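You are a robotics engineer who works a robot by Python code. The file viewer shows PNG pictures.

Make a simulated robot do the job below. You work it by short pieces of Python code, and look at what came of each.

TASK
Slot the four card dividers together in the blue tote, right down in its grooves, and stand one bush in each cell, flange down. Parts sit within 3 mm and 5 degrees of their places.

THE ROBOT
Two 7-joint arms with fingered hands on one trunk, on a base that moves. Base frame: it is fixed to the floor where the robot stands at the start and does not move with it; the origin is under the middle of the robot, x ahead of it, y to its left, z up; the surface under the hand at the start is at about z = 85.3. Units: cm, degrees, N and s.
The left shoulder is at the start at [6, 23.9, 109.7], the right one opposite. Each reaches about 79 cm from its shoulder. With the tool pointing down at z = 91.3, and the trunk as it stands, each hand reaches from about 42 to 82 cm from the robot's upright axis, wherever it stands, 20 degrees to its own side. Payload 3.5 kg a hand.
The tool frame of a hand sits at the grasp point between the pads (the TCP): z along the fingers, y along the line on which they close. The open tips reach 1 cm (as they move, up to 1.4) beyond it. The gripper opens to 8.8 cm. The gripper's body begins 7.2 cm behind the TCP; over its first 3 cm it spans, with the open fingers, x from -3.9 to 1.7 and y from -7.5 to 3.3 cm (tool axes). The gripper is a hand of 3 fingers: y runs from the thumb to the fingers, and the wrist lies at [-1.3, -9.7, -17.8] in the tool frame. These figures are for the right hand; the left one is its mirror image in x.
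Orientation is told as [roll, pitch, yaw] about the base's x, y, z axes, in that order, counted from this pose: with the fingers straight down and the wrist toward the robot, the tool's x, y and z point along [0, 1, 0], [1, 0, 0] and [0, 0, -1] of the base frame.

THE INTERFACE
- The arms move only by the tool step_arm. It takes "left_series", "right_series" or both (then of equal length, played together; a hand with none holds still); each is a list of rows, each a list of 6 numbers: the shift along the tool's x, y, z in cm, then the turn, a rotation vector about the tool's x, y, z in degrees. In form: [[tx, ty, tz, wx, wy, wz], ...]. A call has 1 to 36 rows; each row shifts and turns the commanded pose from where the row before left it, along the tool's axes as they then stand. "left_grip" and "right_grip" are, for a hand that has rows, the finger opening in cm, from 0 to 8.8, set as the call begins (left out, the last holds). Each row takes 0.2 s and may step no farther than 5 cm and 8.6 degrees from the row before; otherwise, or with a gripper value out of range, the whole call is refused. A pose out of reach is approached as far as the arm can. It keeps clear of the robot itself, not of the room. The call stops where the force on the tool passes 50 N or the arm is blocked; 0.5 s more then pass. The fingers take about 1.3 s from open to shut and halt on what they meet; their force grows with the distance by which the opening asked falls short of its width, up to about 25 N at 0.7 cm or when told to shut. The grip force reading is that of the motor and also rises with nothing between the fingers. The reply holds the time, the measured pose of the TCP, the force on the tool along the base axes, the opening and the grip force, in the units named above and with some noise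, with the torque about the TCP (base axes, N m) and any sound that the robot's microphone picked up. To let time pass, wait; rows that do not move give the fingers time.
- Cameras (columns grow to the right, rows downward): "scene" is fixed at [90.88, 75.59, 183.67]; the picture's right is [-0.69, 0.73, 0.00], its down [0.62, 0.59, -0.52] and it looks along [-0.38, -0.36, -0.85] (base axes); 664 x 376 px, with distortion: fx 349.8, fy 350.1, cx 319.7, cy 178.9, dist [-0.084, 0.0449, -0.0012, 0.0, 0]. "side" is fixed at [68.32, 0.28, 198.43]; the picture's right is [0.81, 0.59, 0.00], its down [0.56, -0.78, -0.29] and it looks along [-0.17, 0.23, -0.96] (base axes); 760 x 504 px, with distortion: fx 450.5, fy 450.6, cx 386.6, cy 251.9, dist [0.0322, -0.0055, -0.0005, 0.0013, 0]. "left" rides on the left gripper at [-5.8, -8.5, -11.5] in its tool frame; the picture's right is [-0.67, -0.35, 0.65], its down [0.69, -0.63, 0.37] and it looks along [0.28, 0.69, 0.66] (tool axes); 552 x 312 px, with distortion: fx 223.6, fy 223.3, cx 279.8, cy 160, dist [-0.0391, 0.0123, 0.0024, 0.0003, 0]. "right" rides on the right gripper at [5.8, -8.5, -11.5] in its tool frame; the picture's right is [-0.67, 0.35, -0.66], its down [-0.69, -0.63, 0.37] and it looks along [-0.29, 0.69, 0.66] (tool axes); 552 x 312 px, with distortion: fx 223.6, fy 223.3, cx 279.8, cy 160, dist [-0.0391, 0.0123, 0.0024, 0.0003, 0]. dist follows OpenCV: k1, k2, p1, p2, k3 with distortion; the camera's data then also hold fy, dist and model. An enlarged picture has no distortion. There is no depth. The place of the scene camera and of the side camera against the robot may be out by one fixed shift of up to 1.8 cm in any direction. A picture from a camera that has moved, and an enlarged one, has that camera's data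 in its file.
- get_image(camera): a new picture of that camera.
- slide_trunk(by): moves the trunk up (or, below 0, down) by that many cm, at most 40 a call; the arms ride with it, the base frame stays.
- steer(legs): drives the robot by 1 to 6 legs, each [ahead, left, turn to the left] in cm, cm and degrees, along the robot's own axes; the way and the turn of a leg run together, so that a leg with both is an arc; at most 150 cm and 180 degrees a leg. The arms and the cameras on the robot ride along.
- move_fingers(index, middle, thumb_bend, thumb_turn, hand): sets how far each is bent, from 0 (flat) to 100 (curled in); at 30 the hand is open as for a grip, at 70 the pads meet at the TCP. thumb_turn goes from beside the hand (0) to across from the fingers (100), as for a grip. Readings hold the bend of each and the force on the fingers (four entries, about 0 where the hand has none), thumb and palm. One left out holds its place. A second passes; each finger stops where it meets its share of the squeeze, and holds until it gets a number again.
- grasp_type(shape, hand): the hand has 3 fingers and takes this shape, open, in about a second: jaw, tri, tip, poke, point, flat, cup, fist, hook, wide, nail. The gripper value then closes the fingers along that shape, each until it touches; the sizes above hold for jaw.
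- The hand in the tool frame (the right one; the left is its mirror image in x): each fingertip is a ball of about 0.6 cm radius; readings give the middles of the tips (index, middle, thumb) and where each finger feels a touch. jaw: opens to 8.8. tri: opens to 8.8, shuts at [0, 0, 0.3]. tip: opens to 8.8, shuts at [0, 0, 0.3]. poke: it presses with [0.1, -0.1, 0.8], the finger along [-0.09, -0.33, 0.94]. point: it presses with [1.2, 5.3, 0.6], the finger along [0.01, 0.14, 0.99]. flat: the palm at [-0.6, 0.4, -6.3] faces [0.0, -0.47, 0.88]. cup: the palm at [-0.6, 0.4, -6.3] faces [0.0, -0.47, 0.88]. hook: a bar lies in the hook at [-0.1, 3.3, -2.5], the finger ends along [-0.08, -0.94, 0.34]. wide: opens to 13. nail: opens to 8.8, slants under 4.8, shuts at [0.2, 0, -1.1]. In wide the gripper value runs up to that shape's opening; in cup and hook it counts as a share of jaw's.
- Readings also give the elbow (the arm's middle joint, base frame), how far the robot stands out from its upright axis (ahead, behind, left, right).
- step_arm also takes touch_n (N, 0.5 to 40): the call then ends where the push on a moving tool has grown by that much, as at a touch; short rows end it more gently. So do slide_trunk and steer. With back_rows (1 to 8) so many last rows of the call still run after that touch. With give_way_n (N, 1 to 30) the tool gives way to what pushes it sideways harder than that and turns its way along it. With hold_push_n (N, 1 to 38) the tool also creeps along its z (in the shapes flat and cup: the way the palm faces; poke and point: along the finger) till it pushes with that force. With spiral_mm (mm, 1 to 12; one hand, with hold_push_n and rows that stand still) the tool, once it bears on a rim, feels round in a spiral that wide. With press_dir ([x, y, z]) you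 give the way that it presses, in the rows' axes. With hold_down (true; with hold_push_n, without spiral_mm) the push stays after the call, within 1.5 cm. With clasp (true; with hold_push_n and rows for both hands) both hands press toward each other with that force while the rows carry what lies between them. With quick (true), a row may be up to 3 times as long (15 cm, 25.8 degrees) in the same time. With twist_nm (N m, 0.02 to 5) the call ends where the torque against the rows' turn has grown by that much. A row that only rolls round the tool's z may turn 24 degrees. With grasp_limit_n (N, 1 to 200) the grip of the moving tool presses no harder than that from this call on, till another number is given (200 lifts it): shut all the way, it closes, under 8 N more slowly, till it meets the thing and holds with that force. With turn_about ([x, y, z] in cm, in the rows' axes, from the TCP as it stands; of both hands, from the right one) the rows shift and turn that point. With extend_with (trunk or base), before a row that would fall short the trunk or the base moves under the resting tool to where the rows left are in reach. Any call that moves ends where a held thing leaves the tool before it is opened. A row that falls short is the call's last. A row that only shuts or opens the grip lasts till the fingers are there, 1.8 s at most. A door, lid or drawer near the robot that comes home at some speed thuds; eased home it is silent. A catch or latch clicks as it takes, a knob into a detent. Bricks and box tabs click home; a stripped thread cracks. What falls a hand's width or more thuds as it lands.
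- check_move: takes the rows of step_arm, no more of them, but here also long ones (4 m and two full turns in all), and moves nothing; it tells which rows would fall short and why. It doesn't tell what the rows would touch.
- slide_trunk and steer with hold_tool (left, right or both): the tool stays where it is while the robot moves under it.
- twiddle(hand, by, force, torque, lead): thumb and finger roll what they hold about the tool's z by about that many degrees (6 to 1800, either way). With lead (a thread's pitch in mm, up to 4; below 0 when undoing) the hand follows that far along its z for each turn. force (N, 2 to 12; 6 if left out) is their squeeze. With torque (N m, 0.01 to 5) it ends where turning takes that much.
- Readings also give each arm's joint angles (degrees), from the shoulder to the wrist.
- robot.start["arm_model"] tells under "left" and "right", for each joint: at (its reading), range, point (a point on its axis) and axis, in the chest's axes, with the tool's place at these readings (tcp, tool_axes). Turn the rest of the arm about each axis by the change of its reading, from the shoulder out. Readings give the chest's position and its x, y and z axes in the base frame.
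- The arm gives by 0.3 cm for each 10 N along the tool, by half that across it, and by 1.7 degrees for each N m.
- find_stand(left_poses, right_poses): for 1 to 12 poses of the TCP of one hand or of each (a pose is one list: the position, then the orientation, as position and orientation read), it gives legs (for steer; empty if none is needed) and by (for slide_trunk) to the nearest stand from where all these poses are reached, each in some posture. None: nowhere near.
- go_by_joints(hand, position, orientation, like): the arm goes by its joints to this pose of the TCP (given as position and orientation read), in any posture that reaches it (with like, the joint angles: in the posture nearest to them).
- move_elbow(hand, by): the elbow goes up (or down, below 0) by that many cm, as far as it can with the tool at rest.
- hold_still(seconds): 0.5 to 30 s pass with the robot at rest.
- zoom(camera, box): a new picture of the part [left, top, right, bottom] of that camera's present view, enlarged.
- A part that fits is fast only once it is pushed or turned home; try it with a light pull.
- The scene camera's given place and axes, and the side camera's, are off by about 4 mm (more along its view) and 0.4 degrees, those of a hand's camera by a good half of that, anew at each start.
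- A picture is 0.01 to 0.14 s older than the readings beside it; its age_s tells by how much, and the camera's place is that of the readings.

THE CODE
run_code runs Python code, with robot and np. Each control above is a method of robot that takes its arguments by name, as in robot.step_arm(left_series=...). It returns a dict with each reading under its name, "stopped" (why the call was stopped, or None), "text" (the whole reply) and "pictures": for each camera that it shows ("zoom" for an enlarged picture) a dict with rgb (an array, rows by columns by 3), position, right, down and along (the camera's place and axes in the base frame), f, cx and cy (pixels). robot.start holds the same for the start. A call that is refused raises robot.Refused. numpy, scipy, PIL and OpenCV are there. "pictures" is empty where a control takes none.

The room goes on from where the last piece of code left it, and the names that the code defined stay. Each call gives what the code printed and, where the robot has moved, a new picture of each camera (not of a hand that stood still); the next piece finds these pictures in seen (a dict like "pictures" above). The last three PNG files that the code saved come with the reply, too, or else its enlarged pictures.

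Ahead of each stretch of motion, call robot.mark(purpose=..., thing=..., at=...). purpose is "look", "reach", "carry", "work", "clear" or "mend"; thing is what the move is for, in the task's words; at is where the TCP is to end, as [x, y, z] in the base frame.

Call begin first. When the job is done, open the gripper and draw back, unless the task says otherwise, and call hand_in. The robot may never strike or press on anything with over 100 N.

Request:
begin()

```text
The code runs in /workdir/runs/start0.
time: 0.0
left_position: [32.21, 39.93, 111.5]
left_orientation: [0.1, -0.1, 0.0]
left_contact_force: [0.1, -0.1, 0.5]
left_wrist_torque: [0.02, -0.02, -0.02]
left_grip_width: 8.77
left_gripper_force: 0.0
left_shape: jaw
left_bend: [30.0, 30.0, 30.0, 97.0]
left_finger forces: [0.1, 0.0, 0.1, 0.0, 0.1, 0.0]
left_fingertips: [[-0.39, 4.92, 0.23], [0.94, 5.0, 0.25], [0.0, -4.98, 0.1]]
left_joint angles: [-32.3, 87.1, 87.4, 128.4, 138.0, -111.8, 68.6]
left_elbow: [2.64, 53.68, 112.9]
right_position: [34.97, 3.18, 112.07]
right_orientation: [-1.0, 1.4, -1.6]
right_contact_force: [-0.2, 0.0, -0.1]
right_wrist_torque: [-0.01, -0.02, 0.01]
right_grip_width: 8.74
right_gripper_force: 0.2
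right_shape: jaw
right_bend: [30.0, 30.0, 30.0, 97.0]
right_finger forces: [0.0, 0.1, 0.0, 0.1, 0.0, 0.0]
right_fingertips: [[0.54, 4.9, 0.27], [-0.9, 5.03, 0.33], [0.05, -4.96, 0.1]]
right_joint angles: [140.0, 41.5, -73.7, 118.1, -119.7, 115.6, -110.0]
right_elbow: [31.37, -25.58, 132.26]
trunk travel left (down, up): [-17.8, 27.6]
robot x, y, heading: [0.11, -0.33, -0.1]
stands out: [41.3, 23.0, 61.0, 31.7]
chest position: [3.26, 0.19, 109.89]
chest axes: [[0.9793, -0.0003, -0.2026], [0.0, 1.0, -0.0016], [0.2026, 0.0016, 0.9793]]
at 0 s; pictures: scene, right, left, side
```

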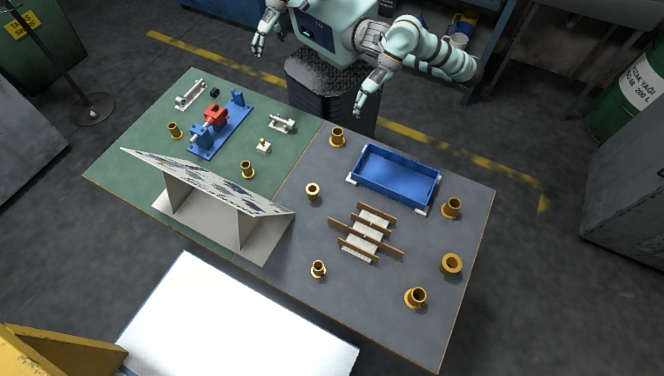

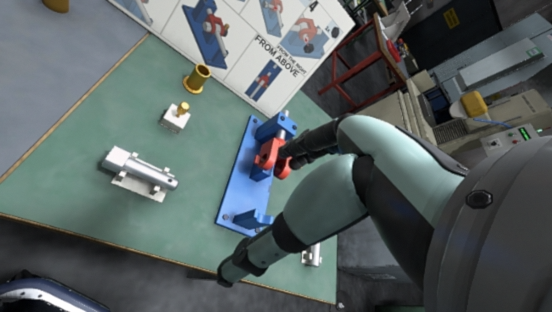

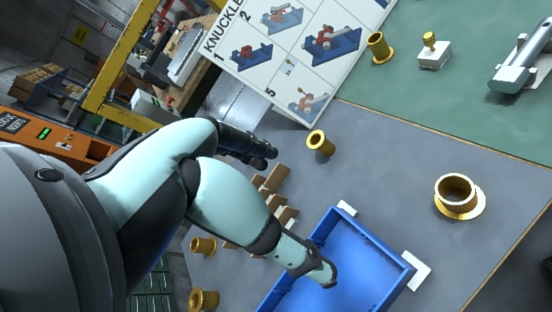

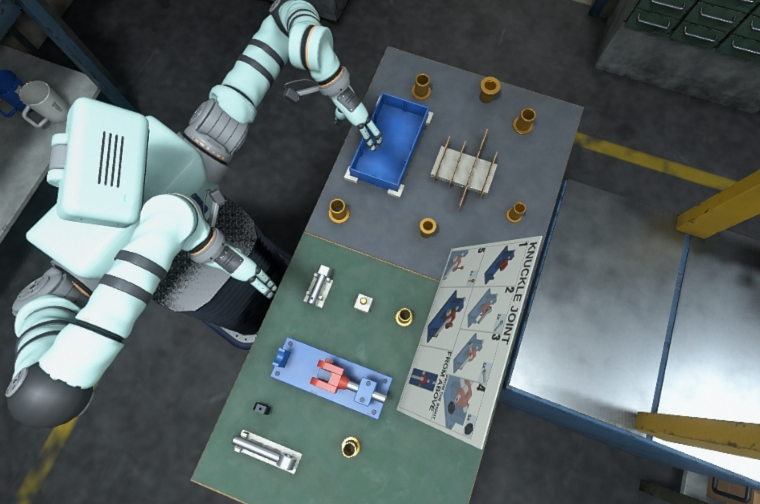

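```python
print(robot.start.keys())
for k,v in robot.start['pictures'].items(): print(k,{a:(b if a!='rgb' else b.shape) for a,b in v.items()})
print(robot.start['arm_model'])
from PIL import Image
z1=robot.zoom(camera='side',box=[320,60,560,250])
z2=robot.zoom(camera='side',box=[335,85,445,205])
z3=robot.zoom(camera='side',box=[415,115,515,215])
print(z1['text'])
```

```text
dict_keys(['stopped', 'text', 'time', 'left_position', 'left_orientation', 'left_contact_force', 'left_wrist_torque', 'left_grip_width', 'left_gripper_force', 'left_shape', 'left_bend', 'left_finger forces', 'left_fingertips', 'left_joint angles', 'left_elbow', 'right_position', 'right_orientation', 'right_contact_force', 'right_wrist_torque', 'right_grip_width', 'right_gripper_force', 'right_shape', 'right_bend', 'right_finger forces', 'right_fingertips', 'right_joint angles', 'right_elbow', 'trunk travel left (down, up)', 'robot x, y, heading', 'stands out', 'chest position', 'chest axes', 'pictures', 'arm_model'])
scene {'position': array([ 90.88,  75.59, 183.67]), 'right': array([-0.6856,  0.728 ,  0.    ]), 'down': array([ 0.6224,  0.5862, -0.5187]), 'along': array([-0.3776, -0.3556, -0.855 ]), 'f': 349.8, 'cx': 319.7, 'cy': 178.9, 'fy': 350.1, 'dist': array([-0.084 ,  0.0449, -0.0012,  0.    ,  0.    ]), 'model': 'radial', 'age_s': 0.068, 'rgb': (376, 664, 3)}
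right {'position': array([ 26.9 ,   9.35, 123.91]), 'right': array([ 0.3466, -0.6683,  0.6582]), 'down': array([-0.6571, -0.6737, -0.338 ]), 'along': array([ 0.6693, -0.3154, -0.6727]), 'f': 223.6, 'cx': 279.8, 'cy': 160.0, 'fy': 223.3, 'dist': array([-0.0391,  0.0123,  0.0024,  0.0003,  0.    ]), 'model': 'radial', 'age_s': 0.02, 'rgb': (312, 552, 3)}
left {'position': array([ 23.69,  34.08, 123.06]), 'right': array([-0.3481, -0.6709, -0.6548]), 'down': array([-0.6298,  0.6847, -0.3667]), 'along': array([ 0.6944,  0.2848, -0.6609]), 'f': 223.6, 'cx': 279.8, 'cy': 160.0, 'fy': 223.3, 'dist': array([-0.0391,  0.0123,  0.0024,  0.0003,  0.    ]), 'model': 'radial', 'age_s': 0.014, 'rgb': (312, 552, 3)}
side {'position': array([ 68.32,   0.28, 198.43]), 'right': array([0.8091, 0.5876, 0.    ]), 'down': array([ 0.5632, -0.7756, -0.2851]), 'along': array([-0.1675,  0.2307, -0.9585]), 'f': 450.5, 'cx': 386.6, 'cy': 251.9, 'fy': 450.6, 'dist': array([ 0.0322, -0.0055, -0.0005,  0.0013,  0.    ]), 'model': 'radial', 'age_s': 0.069, 'rgb': (504, 760, 3)}
{'left': {'at': [-32.33, 87.14, 87.38, 128.45, 137.97, -111.85, 68.64], 'range': [[-66.0, 170.0], [-23.0, 147.0], [-147.0, 147.0], [2.0, 144.0], [-164.0, 164.0], [-164.0, 164.0], [-172.0, 172.0]], 'point': [[3.73, 17.12, 0.11], [2.66, 23.77, 0.41], [1.0, 32.65, 0.43], [-1.32, 53.66, 2.89], [4.14, 51.17, 10.38], [14.56, 40.79, 23.1], [18.69, 40.8, 19.47]], 'axis': [[0.001, -0.9549, -0.2971], [0.8461, 0.1591, -0.5087], [0.1836, -0.983, -0.0021], [0.8224, 0.1548, -0.5475], [-0.5359, 0.5339, -0.6541], [-0.9078, -0.3145, -0.2776], [-0.7521, -0.0015, 0.6591]], 'slides': [False, False, False, False, False, False, False], 'tcp': [27.67, 39.56, 7.66], 'tool_axes': [[0.0003, 1.0, 0.0025], [0.979, -0.0008, 0.204], [0.204, 0.0024, -0.979]]},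 'right': {'at': [139.97, 41.53, -73.74, 118.08, -119.71, 115.64, -109.98], 'range': [[-66.0, 170.0], [-23.0, 147.0], [-147.0, 147.0], [2.0, 144.0], [-164.0, 164.0], [-164.0, 164.0], [-172.0, 172.0]], 'point': [[3.74, -17.48, 0.05], [5.01, -23.18, 3.41], [10.29, -24.89, 10.54], [22.72, -26.04, 27.77], [22.06, -16.49, 28.31], [17.39, 2.01, 24.6], [21.44, 1.86, 20.87]], 'axis': [[-0.0004, -0.9558, 0.294], [0.7671, -0.1888, -0.6131], [0.5843, -0.1887, 0.7893], [-0.8106, -0.0886, 0.5789], [-0.2404, 0.9517, -0.191], [-0.174, 0.2929, -0.9402], [0.7355, -0.0282, -0.6769]], 'slides': [False, False, False, False, False, False, False], 'tcp': [30.16, 2.76, 8.84], 'tool_axes': [[0.0301, 0.9995, -0.0088], [0.9832, -0.028, 0.1804], [0.1801, -0.0141, -0.9836]]}}
2.67 times; it has an f, cx and cy of its own
at 0 s; pictures: 002_zoom.png, 003_zoom.png, 004_zoom.png
```

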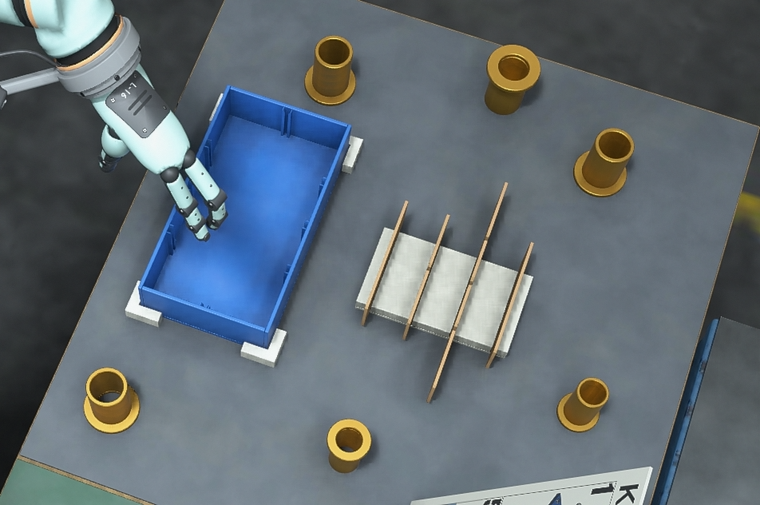

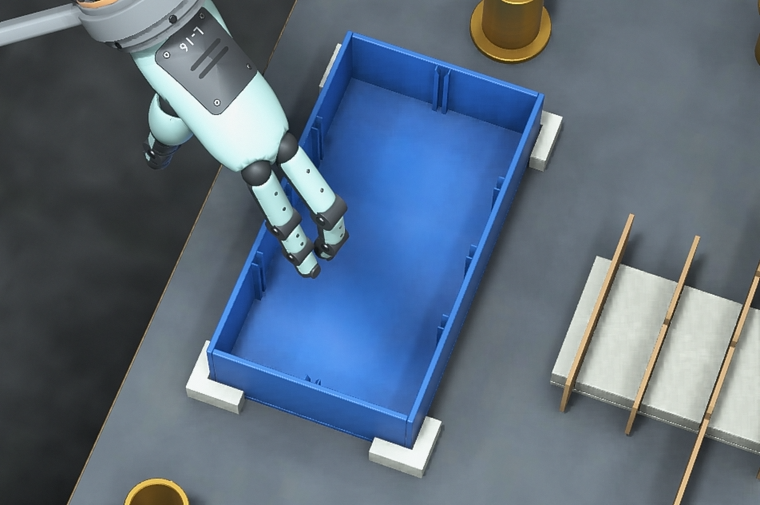

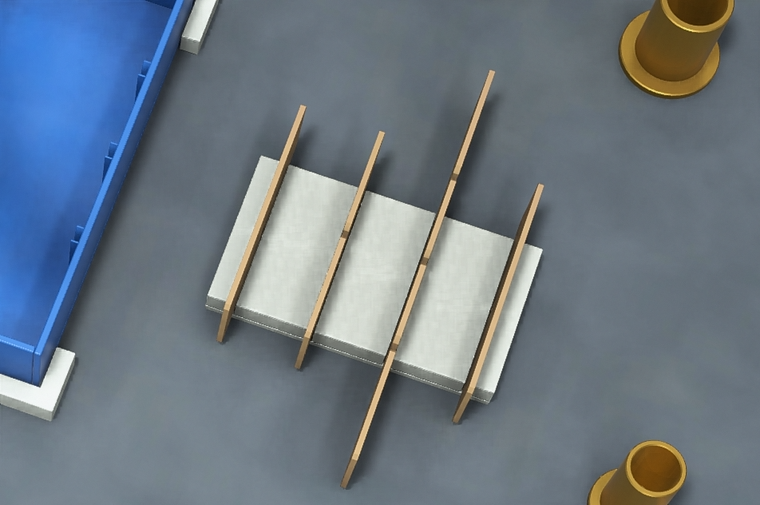

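```python
s1=robot.zoom(camera='scene',box=[290,110,490,320])
s2=robot.zoom(camera='scene',box=[315,195,415,270])
s3=robot.zoom(camera='scene',box=[338,135,448,225])
for s in (s1,s2,s3): print({a:(b if a!='rgb' else b.shape) for a,b in s['pictures']['zoom'].items()})
```

```text
{'position': array([ 90.88,  75.59, 183.67]), 'right': array([-0.6856,  0.728 ,  0.    ]), 'down': array([ 0.6224,  0.5862, -0.5187]), 'along': array([-0.3776, -0.3556, -0.855 ]), 'f': 611.8, 'cx': 204.9, 'cy': 122.5, 'age_s': 0.068, 'rgb': (377, 664, 3)}
{'position': array([ 90.88,  75.59, 183.67]), 'right': array([-0.6856,  0.728 ,  0.    ]), 'down': array([ 0.6224,  0.5862, -0.5187]), 'along': array([-0.3776, -0.3556, -0.855 ]), 'f': 1730.8, 'cx': 105.1, 'cy': -79.7, 'age_s': 0.068, 'rgb': (377, 664, 3)}
{'position': array([ 90.88,  75.59, 183.67]), 'right': array([-0.6856,  0.728 ,  0.    ]), 'down': array([ 0.6224,  0.5862, -0.5187]), 'along': array([-0.3776, -0.3556, -0.855 ]), 'f': 1448.1, 'cx': 25.2, 'cy': 183.4, 'age_s': 0.068, 'rgb': (377, 664, 3)}
at 0 s; pictures: 005_zoom.png, 006_zoom.png, 007_zoom.png
```

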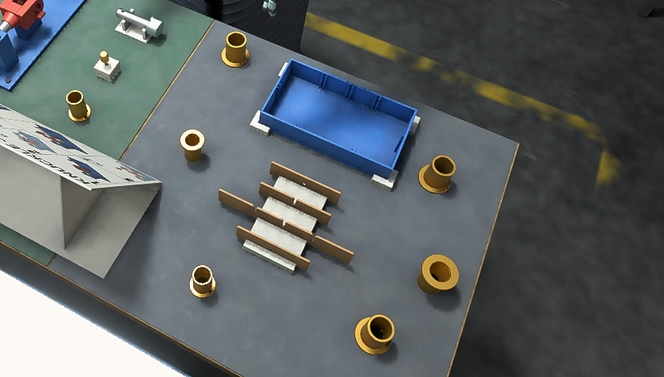

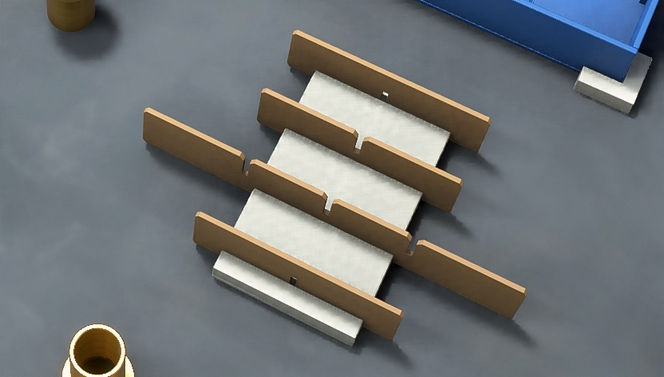

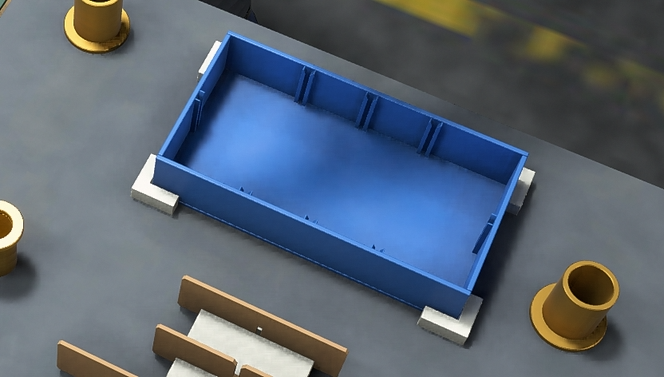

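```python
import cv2, pickle
def Z(cam,box):
    r=robot.zoom(camera=cam,box=box); return r['pictures']['zoom']
def save(p,name,scale=1):
    im=p['rgb'] if isinstance(p,dict) else p
    if scale!=1: im=cv2.resize(im,None,fx=scale,fy=scale,interpolation=cv2.INTER_CUBIC)
    Image.fromarray(np.ascontiguousarray(im).astype(np.uint8)).save(name)
def ray(p,u,v):
    if 'dist' in p and p.get('dist') is not None:
        K=np.array([[p['f'],0,p['cx']],[0,p.get('fy',p['f']),p['cy']],[0,0,1.]])
        x,y=cv2.undistortPoints(np.array([[[u,v]]],float),K,np.array(p['dist'],float))[0,0]
    else:
        x=(u-p['cx'])/p['f']; y=(v-p['cy'])/p['f']
    d=np.array(p['right'])*x+np.array(p['down'])*y+np.array(p['along'])
    return np.array(p['position'],float),d/np.linalg.norm(d)
def onz(p,u,v,z):
    o,d=ray(p,u,v); return o+d*(z-o[2])/d[2]
def proj(p,P):
    P=np.atleast_2d(np.array(P,float))-np.array(p['position'])
    c=np.stack([P@p['right'],P@p['down'],P@p['along']],1)
    x=c[:,0]/c[:,2]; y=c[:,1]/c[:,2]
    if 'dist' in p:
        k1,k2,p1,p2,k3=p['dist']; r2=x*x+y*y; s=1+k1*r2+k2*r2**2+k3*r2**3
        x,y=x*s+2*p1*x*y+p2*(r2+2*x*x), y*s+p1*(r2+2*y*y)+2*p2*x*y
    return np.stack([x*p['f']+p['cx'],y*p.get('fy',p['f'])+p['cy']],1)
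def tri(*obs):
    A=np.zeros((3,3));b=np.zeros(3);R=[]
    for p,u,v in obs:
        o,d=ray(p,u,v);M=np.eye(3)-np.outer(d,d);A+=M;b+=M@o;R.append((o,M))
    X=np.linalg.solve(A,b)
    return X,[float(np.linalg.norm(M@(X-o))) for o,M in R]
start=robot.start['pictures']
bs={'A':(339,211),'B':(428,228),'C':(516,212),'D':(525,121),'E':(490,89),'F':(422,86),'G':(404,317),'H':(350,447)}
bsc={'A':(337,137),'B':(313,191),'C':(318,269),'D':(415,297),'E':(451,264),'F':(451,208),'G':(247,169),'H':(174,130)}
ZS={};ZC={}
for k in bs:
    u,v=bs[k]; ZS[k]=Z('side',[u-63,v-42,u+63,v+42])
    u,v=bsc[k]; ZC[k]=Z('scene',[u-55,v-31,u+55,v+31])
def mosaic(D,n=4,w=130):
    T=[]
    for k,p in D.items():
        im=p['rgb'];h0,w0=im.shape[:2]
        t=im[h0//2-w:h0//2+w,w0//2-w:w0//2+w].copy()
        t=cv2.resize(t,None,fx=1.5,fy=1.5,interpolation=cv2.INTER_CUBIC)
        cv2.putText(t,k,(5,25),0,0.9,(255,255,255),2);T.append(t)
    return np.vstack([np.hstack(T[i:i+n]) for i in range(0,len(T),n)])
save(mosaic(ZS),'ms.png');save(mosaic(ZC),'mc.png')
```

```text
at 0 s; pictures: ms.png, mc.png
```

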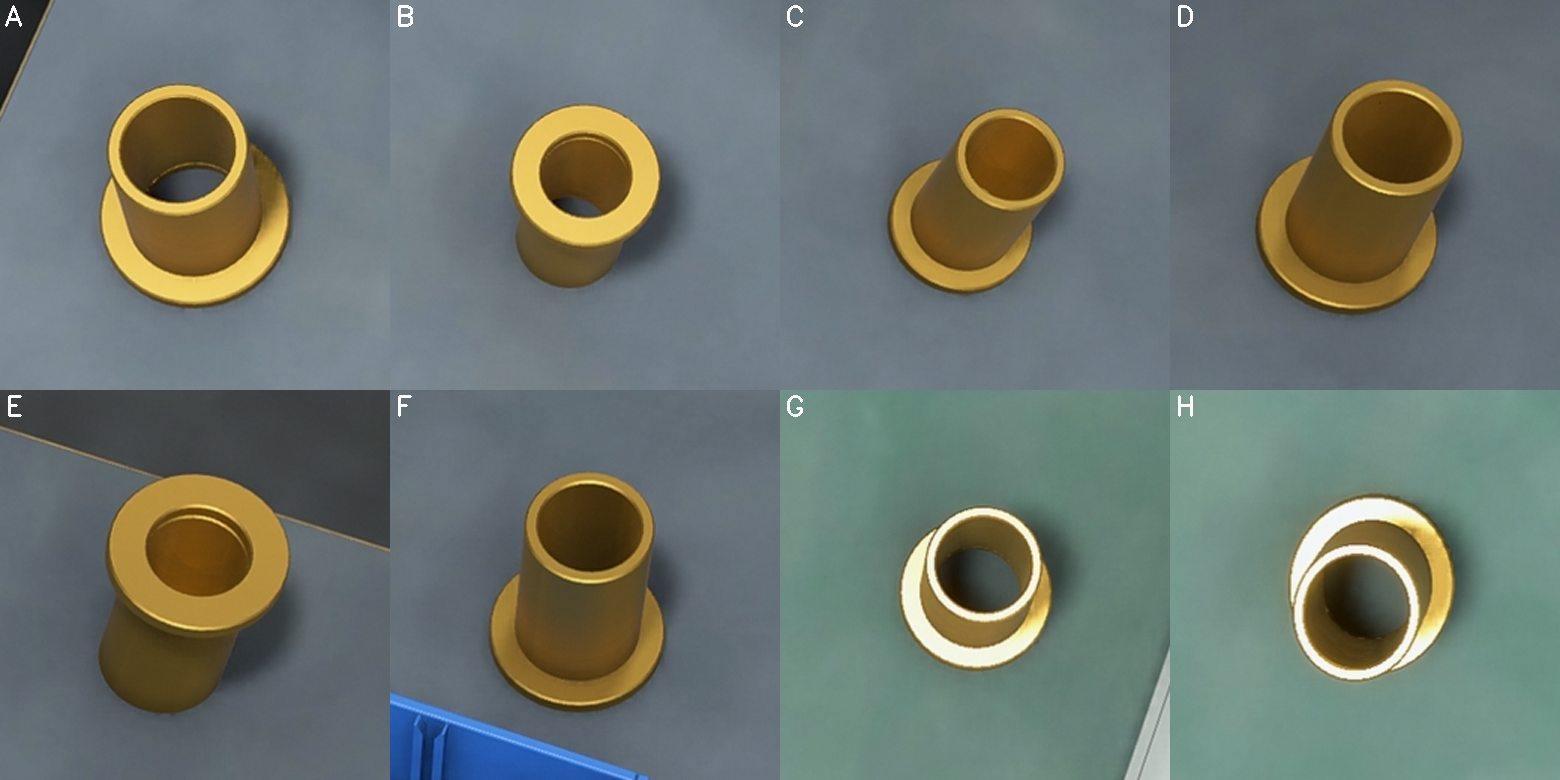

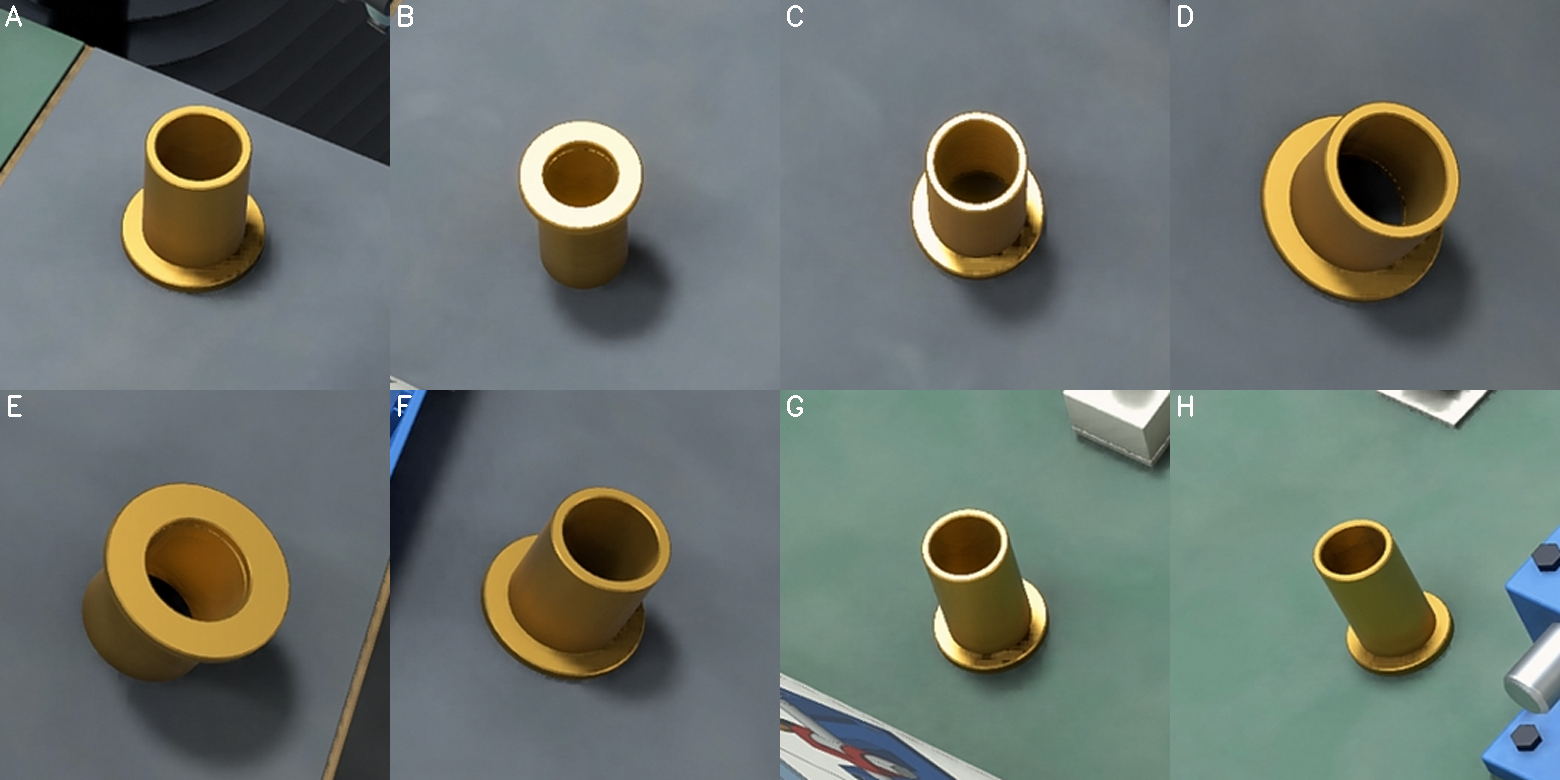

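```python
keys='ABCDEFGH'
def m2z(D,k,u,v):
    i=keys.index(k); u-= (i%4)*390; v-=(i//4)*390
    h0,w0=D[k]['rgb'].shape[:2]
    return D[k],(u+0.5)/1.5-0.5+w0//2-130,(v+0.5)/1.5-0.5+h0//2-130
tops={'A':((178,149),(198,148)),'B':((585,174),(581,174)),'C':((1011,159),(977,160)),'D':((1397,137),(1392,170)),
'E':((198,552),(197,571)),'F':((589,528),(610,539)),'G':((984,563),(965,544)),'H':((1356,612),(1352,550))}
bots={'A':((195,216),(193,229)),'C':((960,224),(978,213)),'D':((1346,230),(1353,207)),'F':((576,635),(563,605)),'G':((976,595),(991,622)),'H':((1371,577),(1400,631))}
for k in keys:
    X,e=tri(m2z(ZS,k,*tops[k][0]),m2z(ZC,k,*tops[k][1]))
    s=f"{k} top {X.round(2)} {np.round(e,2)}"
    if k in bots:
        Y,e=tri(m2z(ZS,k,*bots[k][0]),m2z(ZC,k,*bots[k][1])); s+=f" bot {Y.round(2)} {np.round(e,2)}"
    print(s)
T2=z2['pictures']['zoom'];T3=s3['pictures']['zoom']
for a,b in [((349,31),(528,153)),((543,94),(473,292)),((414,421),(158,156)),((208,350),(229,32))]:
    print(tri((T2,*a),(T3,*b)))
print({a:(b if a!='rgb' else b.shape) for a,b in T2.items()})
```

```text
A top [32.13 28.61 91.  ] [0.08 0.08] bot [32.1  28.57 85.94] [0.04 0.04]
B top [53.97 37.86 91.02] [0.05 0.05]
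C top [70.17 55.54 91.07] [0.02 0.02] bot [70.15 55.59 85.76] [0.06 0.06]
D top [57.88 80.17 91.02] [0.06 0.06] bot [57.81 80.19 85.84] [0.07 0.07]
E top [44.55 81.96 90.96] [0.09 0.09]
F top [28.28 72.45 91.04] [0.08 0.08] bot [28.23 72.45 85.79] [0.02 0.02]
G top [62.26 16.1  91.04] [0.02 0.02] bot [62.26 16.04 85.74] [0.02 0.02]
H top [ 69.4  -15.32  90.8 ] [0.02 0.02] bot [ 69.31 -15.18  85.76] [0.03 0.03]
(array([21.51183963, 62.91377532, 90.62543194]), [0.056364430315855744, 0.05636443031583066])
(array([34.43882463, 66.56343483, 90.61746258]), [0.0696834361868425, 0.06968343618683334])
(array([41.22767996, 42.61591078, 90.77962528]), [0.049300445019638865, 0.049300445019643695])
(array([28.06359662, 39.02719263, 90.51887617]), [0.086274478820258, 0.0862744788202545])
{'position': array([ 68.32,   0.28, 198.43]), 'right': array([0.8091, 0.5876, 0.    ]), 'down': array([ 0.5632, -0.7756, -0.2851]), 'along': array([-0.1675,  0.2307, -0.9585]), 'f': 1906.5, 'cx': 365.7, 'cy': 702.7, 'age_s': 0.069, 'rgb': (505, 760, 3)}
at 0 s; pictures: none, as the robot has not moved
```

```python
L1=Z('left',[400,150,520,240]); L2=Z('left',[280,15,440,165]); L3=Z('left',[240,190,440,312])
R1=Z('right',[20,0,230,110])
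save(L1,'a.png',1.5);save(L2,'b.png',1.5);save(L3,'c.png',1.5)
for p in (L1,L2,L3,R1): print({a:(b if a!='rgb' else b.shape) for a,b in p.items()})
```

```text
{'position': array([ 23.69,  34.08, 123.06]), 'right': array([-0.3481, -0.6709, -0.6548]), 'down': array([-0.6298,  0.6847, -0.3667]), 'along': array([ 0.6944,  0.2848, -0.6609]), 'f': 759.1, 'cx': -349.9, 'cy': 37.3, 'age_s': 0.014, 'rgb': (315, 552, 3)}
{'position': array([ 23.69,  34.08, 123.06]), 'right': array([-0.3481, -0.6709, -0.6548]), 'down': array([-0.6298,  0.6847, -0.3667]), 'along': array([ 0.6944,  0.2848, -0.6609]), 'f': 453.2, 'cx': 108.5, 'cy': 304.2, 'age_s': 0.014, 'rgb': (315, 552, 3)}
{'position': array([ 23.69,  34.08, 123.06]), 'right': array([-0.3481, -0.6709, -0.6548]), 'down': array([-0.6298,  0.6847, -0.3667]), 'along': array([ 0.6944,  0.2848, -0.6609]), 'f': 561.5, 'cx': 120.7, 'cy': -75.5, 'age_s': 0.014, 'rgb': (315, 552, 3)}
{'position': array([ 26.9 ,   9.35, 123.91]), 'right': array([ 0.3466, -0.6683,  0.6582]), 'down': array([-0.6571, -0.6737, -0.338 ]), 'along': array([ 0.6693, -0.3154, -0.6727]), 'f': 563.6, 'cx': 678.1, 'cy': 421.4, 'age_s': 0.02, 'rgb': (315, 552, 3)}
at 0 s; pictures: a.png, b.png, c.png
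```

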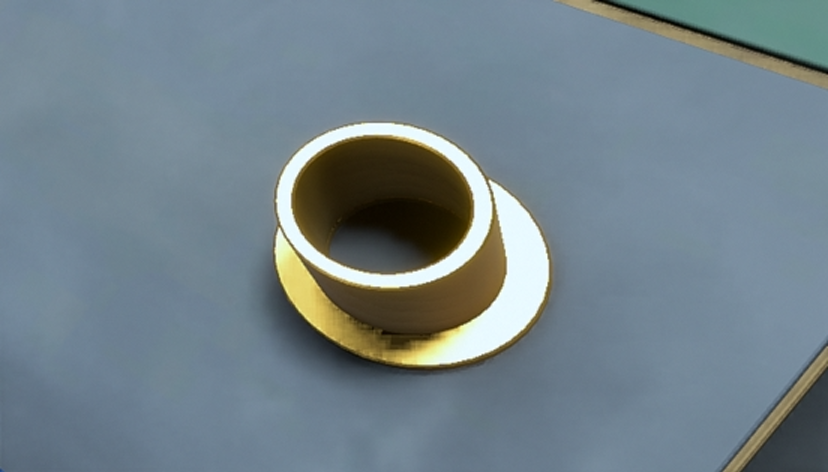

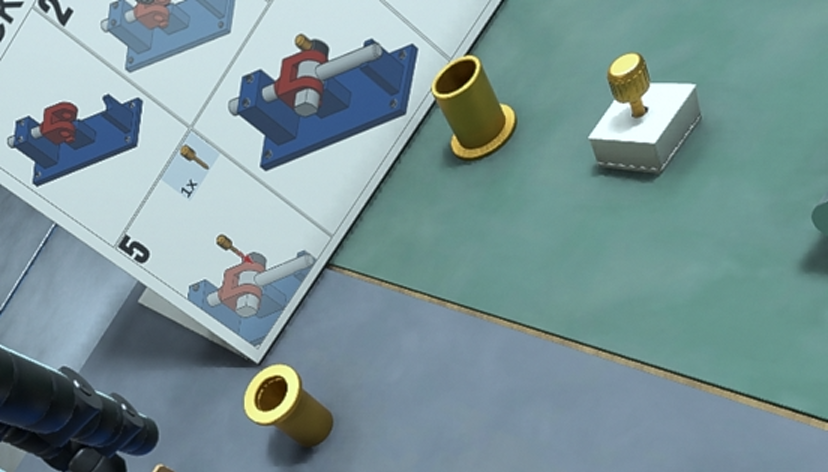

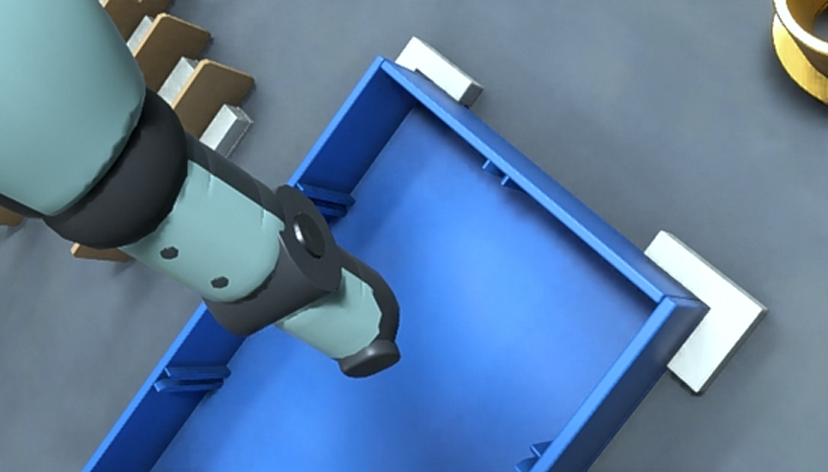

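```python
def s15(u,v,s=1.5): return (u+0.5)/s-0.5,(v+0.5)/s-0.5
obs=[(L1,s15(384,204),[32.13,28.61,91.0]),(L2,s15(272,394),[53.97,37.86,91.02]),(L2,s15(455,76),[62.26,16.1,91.04]),
(L3,s15(380,57),[41.23,42.62,90.65]),(L3,s15(669,297),[28.06,39.03,90.6])]
for p,uv,X in obs:
    print(X,onz(p,*uv,X[2]).round(2),(onz(p,*uv,X[2])-X).round(2))
save(R1,'a.png',1.5)
H1=Z('side',[335,100,415,170]); H2=Z('scene',[335,75,395,130]); 
save(H1,'b.png');save(H2,'c.png')
```

```text
[32.13, 28.61, 91.0] [32.41 29.87 91.  ] [0.28 1.26 0.  ]
[53.97, 37.86, 91.02] [54.17 39.08 91.02] [0.2  1.22 0.  ]
[62.26, 16.1, 91.04] [62.69 17.28 91.04] [0.43 1.18 0.  ]
[41.23, 42.62, 90.65] [41.37 43.73 90.65] [0.14 1.11 0.  ]
[28.06, 39.03, 90.6] [28.65 40.2  90.6 ] [0.59 1.17 0.  ]
at 0 s; pictures: a.png, b.png, c.png
```

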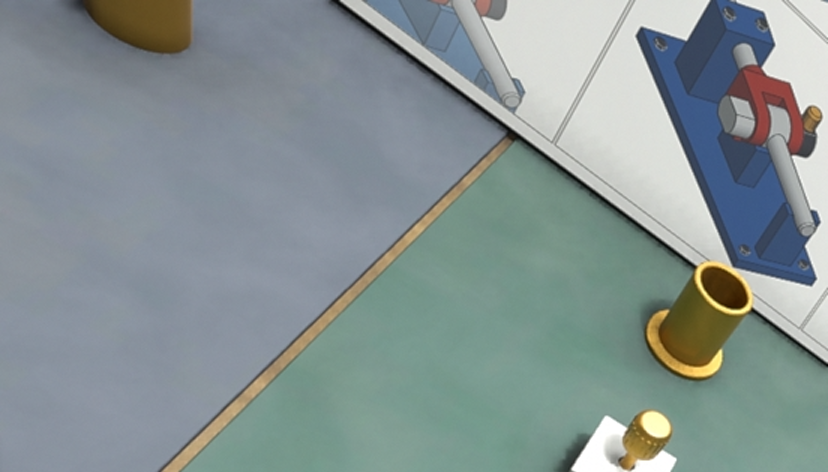

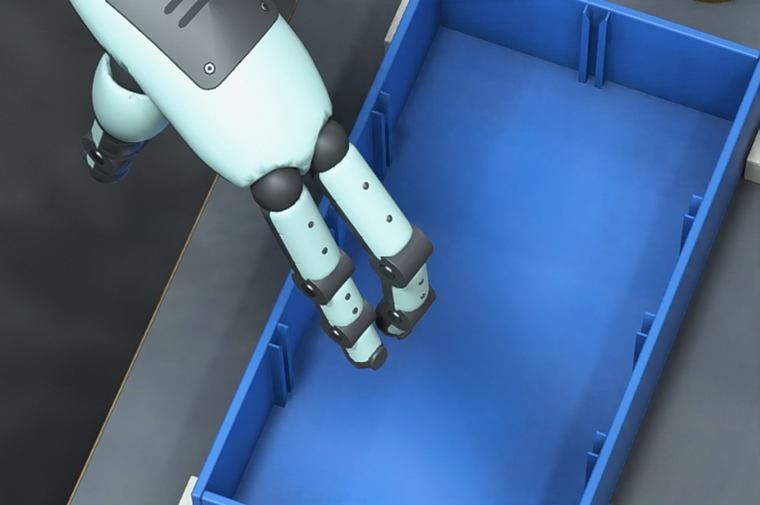

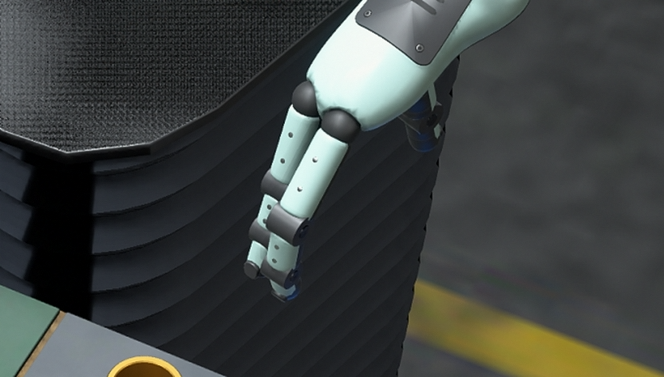

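```python
from scipy.optimize import least_squares
from scipy.spatial.transform import Rotation as Rot
obs2=obs+[(R1,s15(724,288),[62.26,16.1,91.04]),(R1,s15(685,344),[62.26,16.04,85.74]),(L1,s15(413,270),[32.1,28.57,85.85]),(L2,s15(483,130),[62.26,16.04,85.74])]
def res(s):
    r=[]
    for p,uv,X in obs2:
        o,d=ray(p,*uv); w=np.array(X)+s-o; r+=list(w-d*(w@d))
    return r
so=least_squares(res,[0,0,0]);print(so.x,np.round(so.fun,2).reshape(-1,3))
R0=np.array([[0,1,0],[1,0,0],[0,0,-1.]]).T
def ori2R(o): return Rot.from_euler('xyz',o,degrees=True).as_matrix()@R0
def R2ori(R): return Rot.from_matrix(R@R0.T).as_euler('xyz',degrees=True)
st=robot.start
RL=ori2R(st['left_orientation']);tips=np.array(st['left_position'])+np.array(st['left_fingertips'])@RL.T
def over(p,pts,name,col=(255,0,0),scale=1.5,r=3):
    im=cv2.resize(p['rgb'],None,fx=scale,fy=scale,interpolation=cv2.INTER_CUBIC).copy()
    for u,v in proj(p,pts): cv2.circle(im,(int(round((u+.5)*scale-.5)),int(round((v+.5)*scale-.5))),r,col,1)
    save(im,name)
over(H1,tips-so.x,'a.png',r=22);over(H2,tips-so.x,'b.png',r=18)
print(tips)
```

```text
[ 0.2639131   1.30775596 -0.03824876] [[-0.02  0.05 -0.01]
 [ 0.01  0.08  0.02]
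 [-0.06  0.09 -0.12]
 [ 0.06  0.17  0.08]
 [-0.33  0.14 -0.02]
 [ 0.22 -0.22  0.19]
 [ 0.13 -0.31  0.05]
 [ 0.16 -0.11  0.05]
 [-0.17  0.12 -0.23]]
[[ 37.13039512  39.54040202 111.27790704]
 [ 37.21042585  40.8704349  111.26036801]
 [ 27.23018212  39.93017453 111.39130857]]
at 0 s; pictures: a.png, b.png
```

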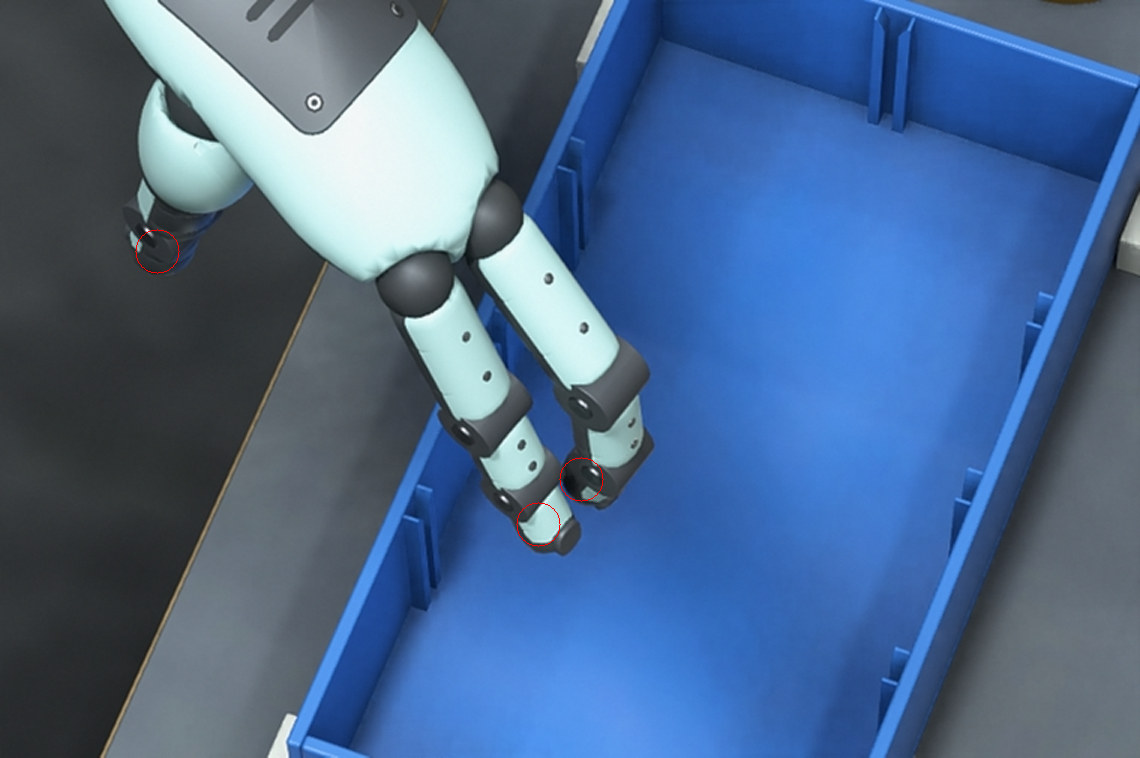

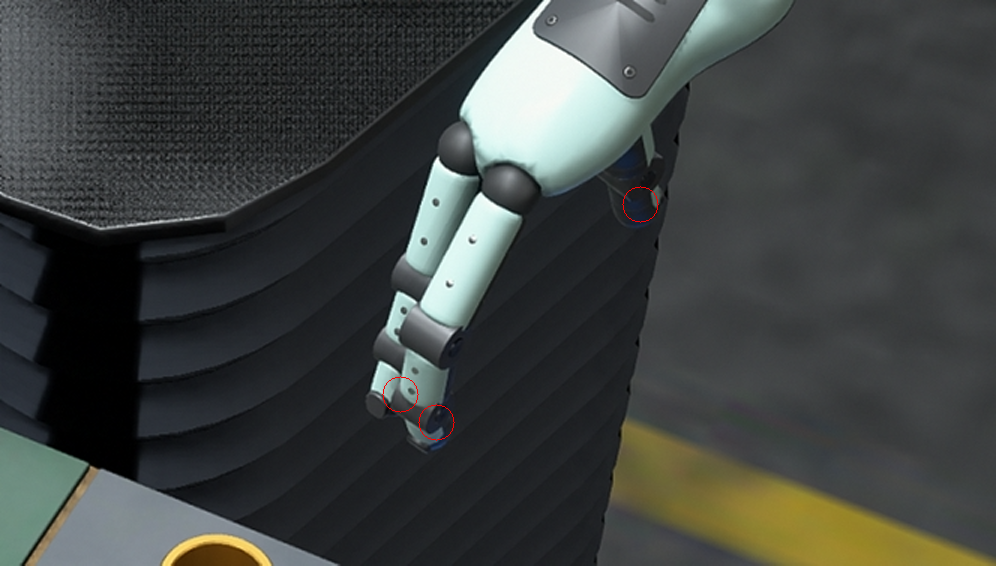

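```python
SH=so.x.copy()
_Z=Z
def fix(p,cam):
    p=dict(p)
    if cam in('side','scene'): p['position']=np.array(p['position'])+SH
    return p
def Z(cam,box): return fix(_Z(cam,[float(b) for b in box]),cam)
SIDE=fix(start['side'],'side');SCENE=fix(start['scene'],'scene')
def Zat(cam,P,zoom=6):
    base={'side':SIDE,'scene':SCENE}.get(cam)
    if base is None: base=robot.get_image(camera=cam)['pictures'][cam]
    h,w=base['rgb'].shape[:2]; u,v=proj(base,P)[0]
    bw,bh=w/zoom/2,h/zoom/2
    u=np.clip(u,bw,w-bw-1);v=np.clip(v,bh,h-bh-1)
    return Z(cam,[round(u-bw),round(v-bh),round(u+bw),round(v+bh)])
def plane(ps,O,U,V,ur,vr,res=30,grid=True):
    # image with columns along U, rows along -V
    if isinstance(ps,dict): ps=[ps]
    us=np.arange(ur[0],ur[1],1/res);vs=np.arange(vr[1],vr[0],-1/res)
    uu,vv=np.meshgrid(us,vs);P=np.array(O)+uu[...,None]*np.array(U)+vv[...,None]*np.array(V)
    out=np.zeros(uu.shape+(3,),np.uint8)
    for p in ps[::-1]:
        q=proj(p,P.reshape(-1,3)).reshape(uu.shape+(2,)).astype(np.float32)
        h,w=p['rgb'].shape[:2]
        im=cv2.remap(p['rgb'],q[...,0],q[...,1],cv2.INTER_CUBIC)
        m=(q[...,0]>1)&(q[...,0]<w-2)&(q[...,1]>1)&(q[...,1]<h-2)
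        out[m]=im[m]
    if grid:
        for u in range(int(np.ceil(ur[0])),int(ur[1])+1):
            x=int(round((u-ur[0])*res)); cv2.line(out,(x,0),(x,8),(255,255,0),1); cv2.putText(out,str(u),(x-6,20),0,0.35,(255,255,0),1)
            for v in range(int(np.ceil(vr[0])),int(vr[1])+1):
                y=int(round((vr[1]-v)*res))
                if 0<=y<out.shape[0] and 0<=x<out.shape[1]: out[max(y-1,0):y+1,max(x-1,0):x+1]=(255,0,0)
        for v in range(int(np.ceil(vr[0])),int(vr[1])+1):
            y=int(round((vr[1]-v)*res)); cv2.line(out,(0,y),(8,y),(255,255,0),1); cv2.putText(out,str(v),(10,y+4),0,0.35,(255,255,0),1)
    return out
cs=np.array([[21.51,62.91,90.62],[34.44,66.56,90.62],[41.23,42.62,90.7],[28.06,39.03,90.6]])+SH
TC=cs.mean(0);print(TC)
yaw=np.degrees(np.arctan2(-(cs[0]+cs[1]-cs[2]-cs[3])[0],(cs[0]+cs[1]-cs[2]-cs[3])[1]));print(yaw)
def axes(y): 
    a=np.radians(y);return np.array([np.cos(a),np.sin(a),0]),np.array([-np.sin(a),np.cos(a),0])
TU,TV=axes(yaw);EZ=np.array([0,0,1.])
TS=[Zat('side',TC+TV*s) for s in(-7,7)];TCs=[Zat('scene',TC+TV*s) for s in(-7,7)]
a=plane(TS,TC,TV,-TU,(-15,15),(-9,9),45);b=plane(TCs,TC,TV,-TU,(-15,15),(-9,9),45)
save(a,'a.png');save(b,'b.png')
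```

```text
[31.5739131  54.08775596 90.59675124]
15.587123602733367
at 0 s; pictures: a.png, b.png
```

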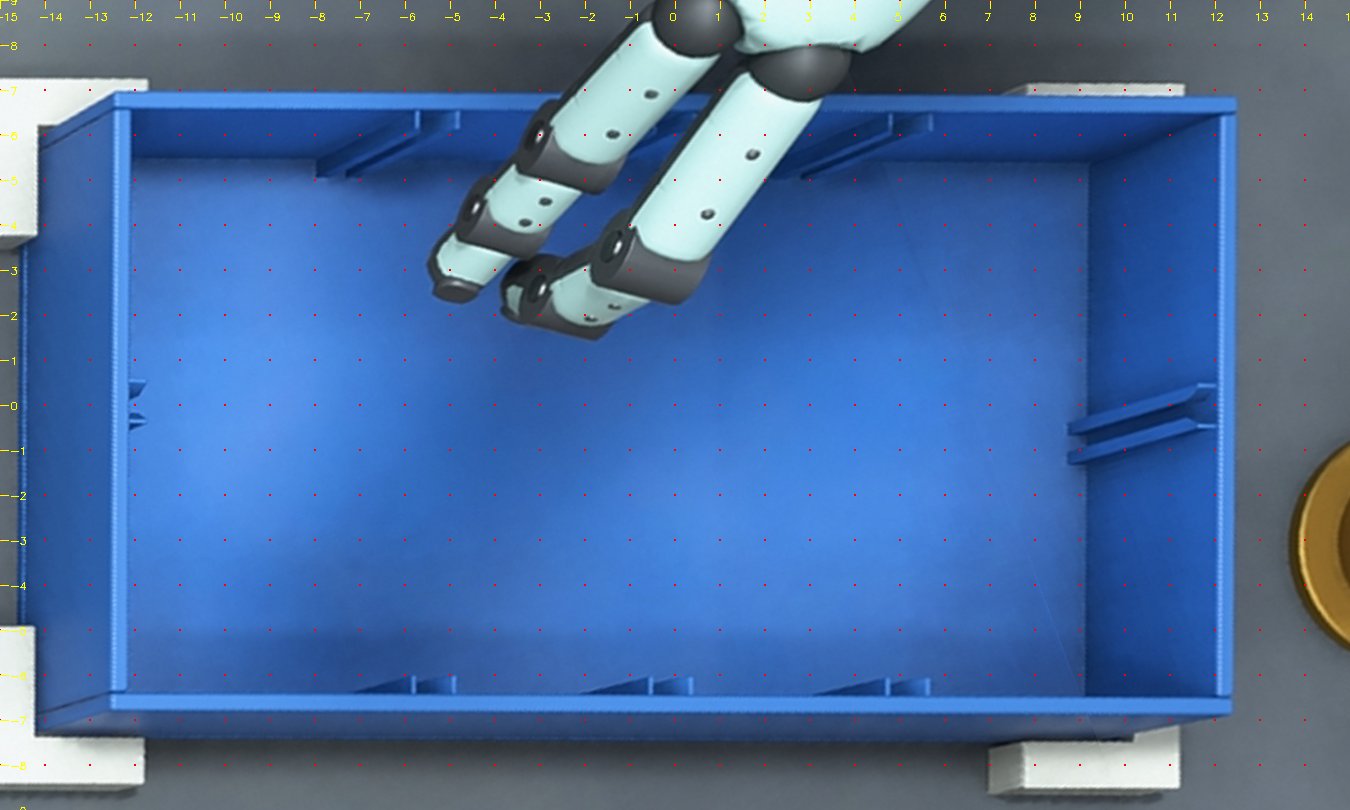

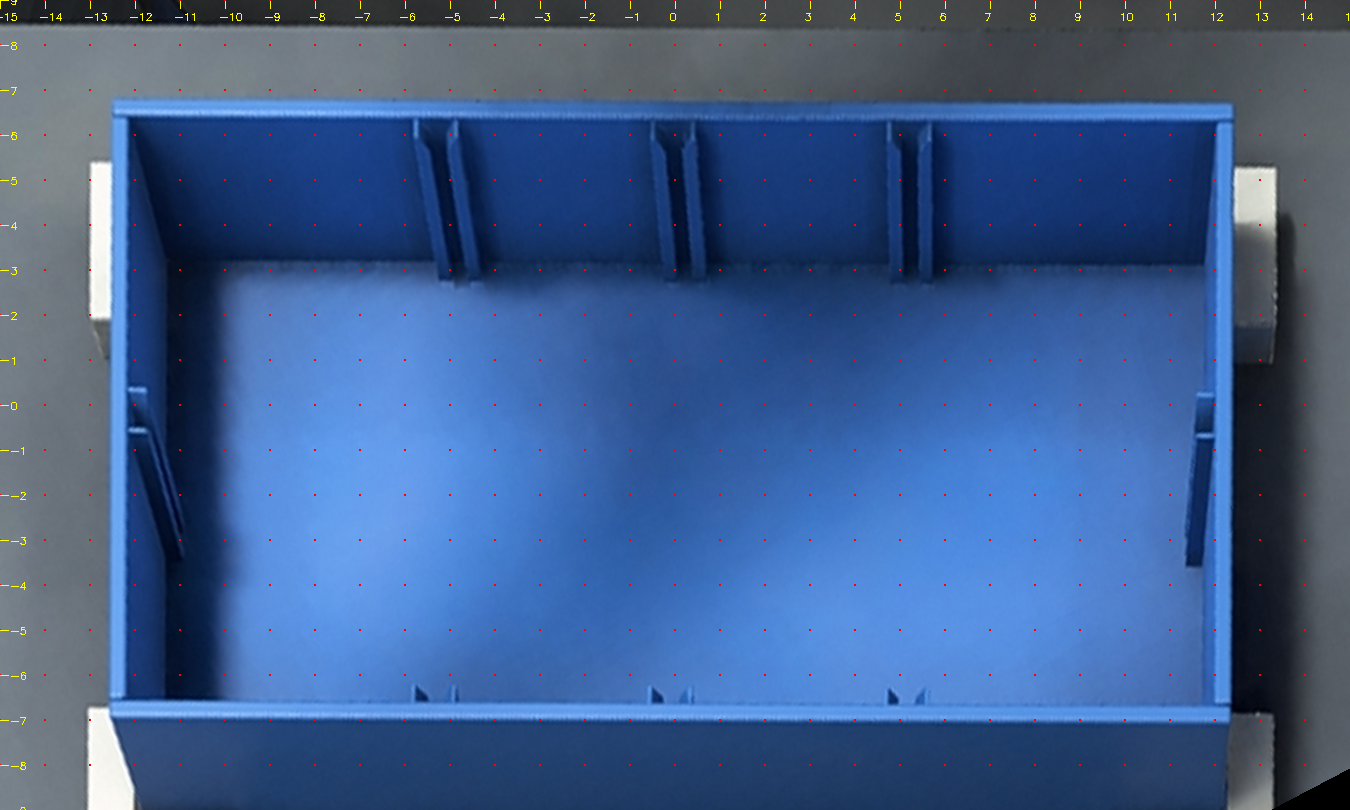

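```python
D1=fix(z3['pictures']['zoom'],'side');D2=fix(s2['pictures']['zoom'],'scene')
pr={'d1':[((303,106),(490,119)),((227,311),(294,32))],'d2':[((381,132),(462,180)),((304,338),(262,90))],
'L':[((491,71),(527,290)),((353,460),(146,109))],'d3':[((541,185),(403,310)),((464,394),(197,213))]}
DV={}
for k,(a,b) in pr.items():
    A,e1=tri((D1,*a[0]),(D2,*a[1]));B,e2=tri((D1,*b[0]),(D2,*b[1]))
    d=A-B;DV[k]=((A+B)/2,np.degrees(np.arctan2(-d[0],d[1])))
    print(k,A.round(2),B.round(2),np.round(e1+e2,2),np.linalg.norm(d).round(2),DV[k])
RC=np.mean([DV[k][0] for k in DV],0);ry=np.mean([DV[k][1] for k in DV]);RU,RV=axes(ry)
RS=[Zat('side',RC+RV*s) for s in(0,-7,7)];RCs=[Zat('scene',RC+RV*s) for s in(0,-7,7)]
a=plane(RS,RC,RV,-RU,(-15,15),(-10,10),45);b=plane(RCs,RC,RV,-RU,(-15,15),(-10,10),45)
save(a,'a.png');save(b,'b.png');print(RC,ry)
```

```text
d1 [44.32 64.   90.29] [47.73 51.79 90.04] [0.02 0.02 0.02 0.02] 12.68 (array([46.02713961, 57.89506308, 90.16559846]), np.float64(15.602411330114759))
d2 [48.55 65.14 90.3 ] [51.89 52.89 89.9 ] [0.01 0.01 0.06 0.06] 12.7 (array([50.22062013, 59.01800666, 90.09835574]), np.float64(15.243498216508772))
L [51.3  71.78 90.19] [57.65 48.69 89.96] [0.01 0.01 0.   0.  ] 23.95 (array([54.47421803, 60.23479701, 90.07625204]), np.float64(15.381703774103885))
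d3 [57.08 67.45 90.38] [60.31 55.21 89.7 ] [0.05 0.05 0.07 0.07] 12.67 (array([58.69866332, 61.33146001, 90.04200462]), np.float64(14.780684416098271))
[52.35516027 59.61983169 90.09555271] 15.25207443420642
at 0 s; pictures: a.png, b.png
```

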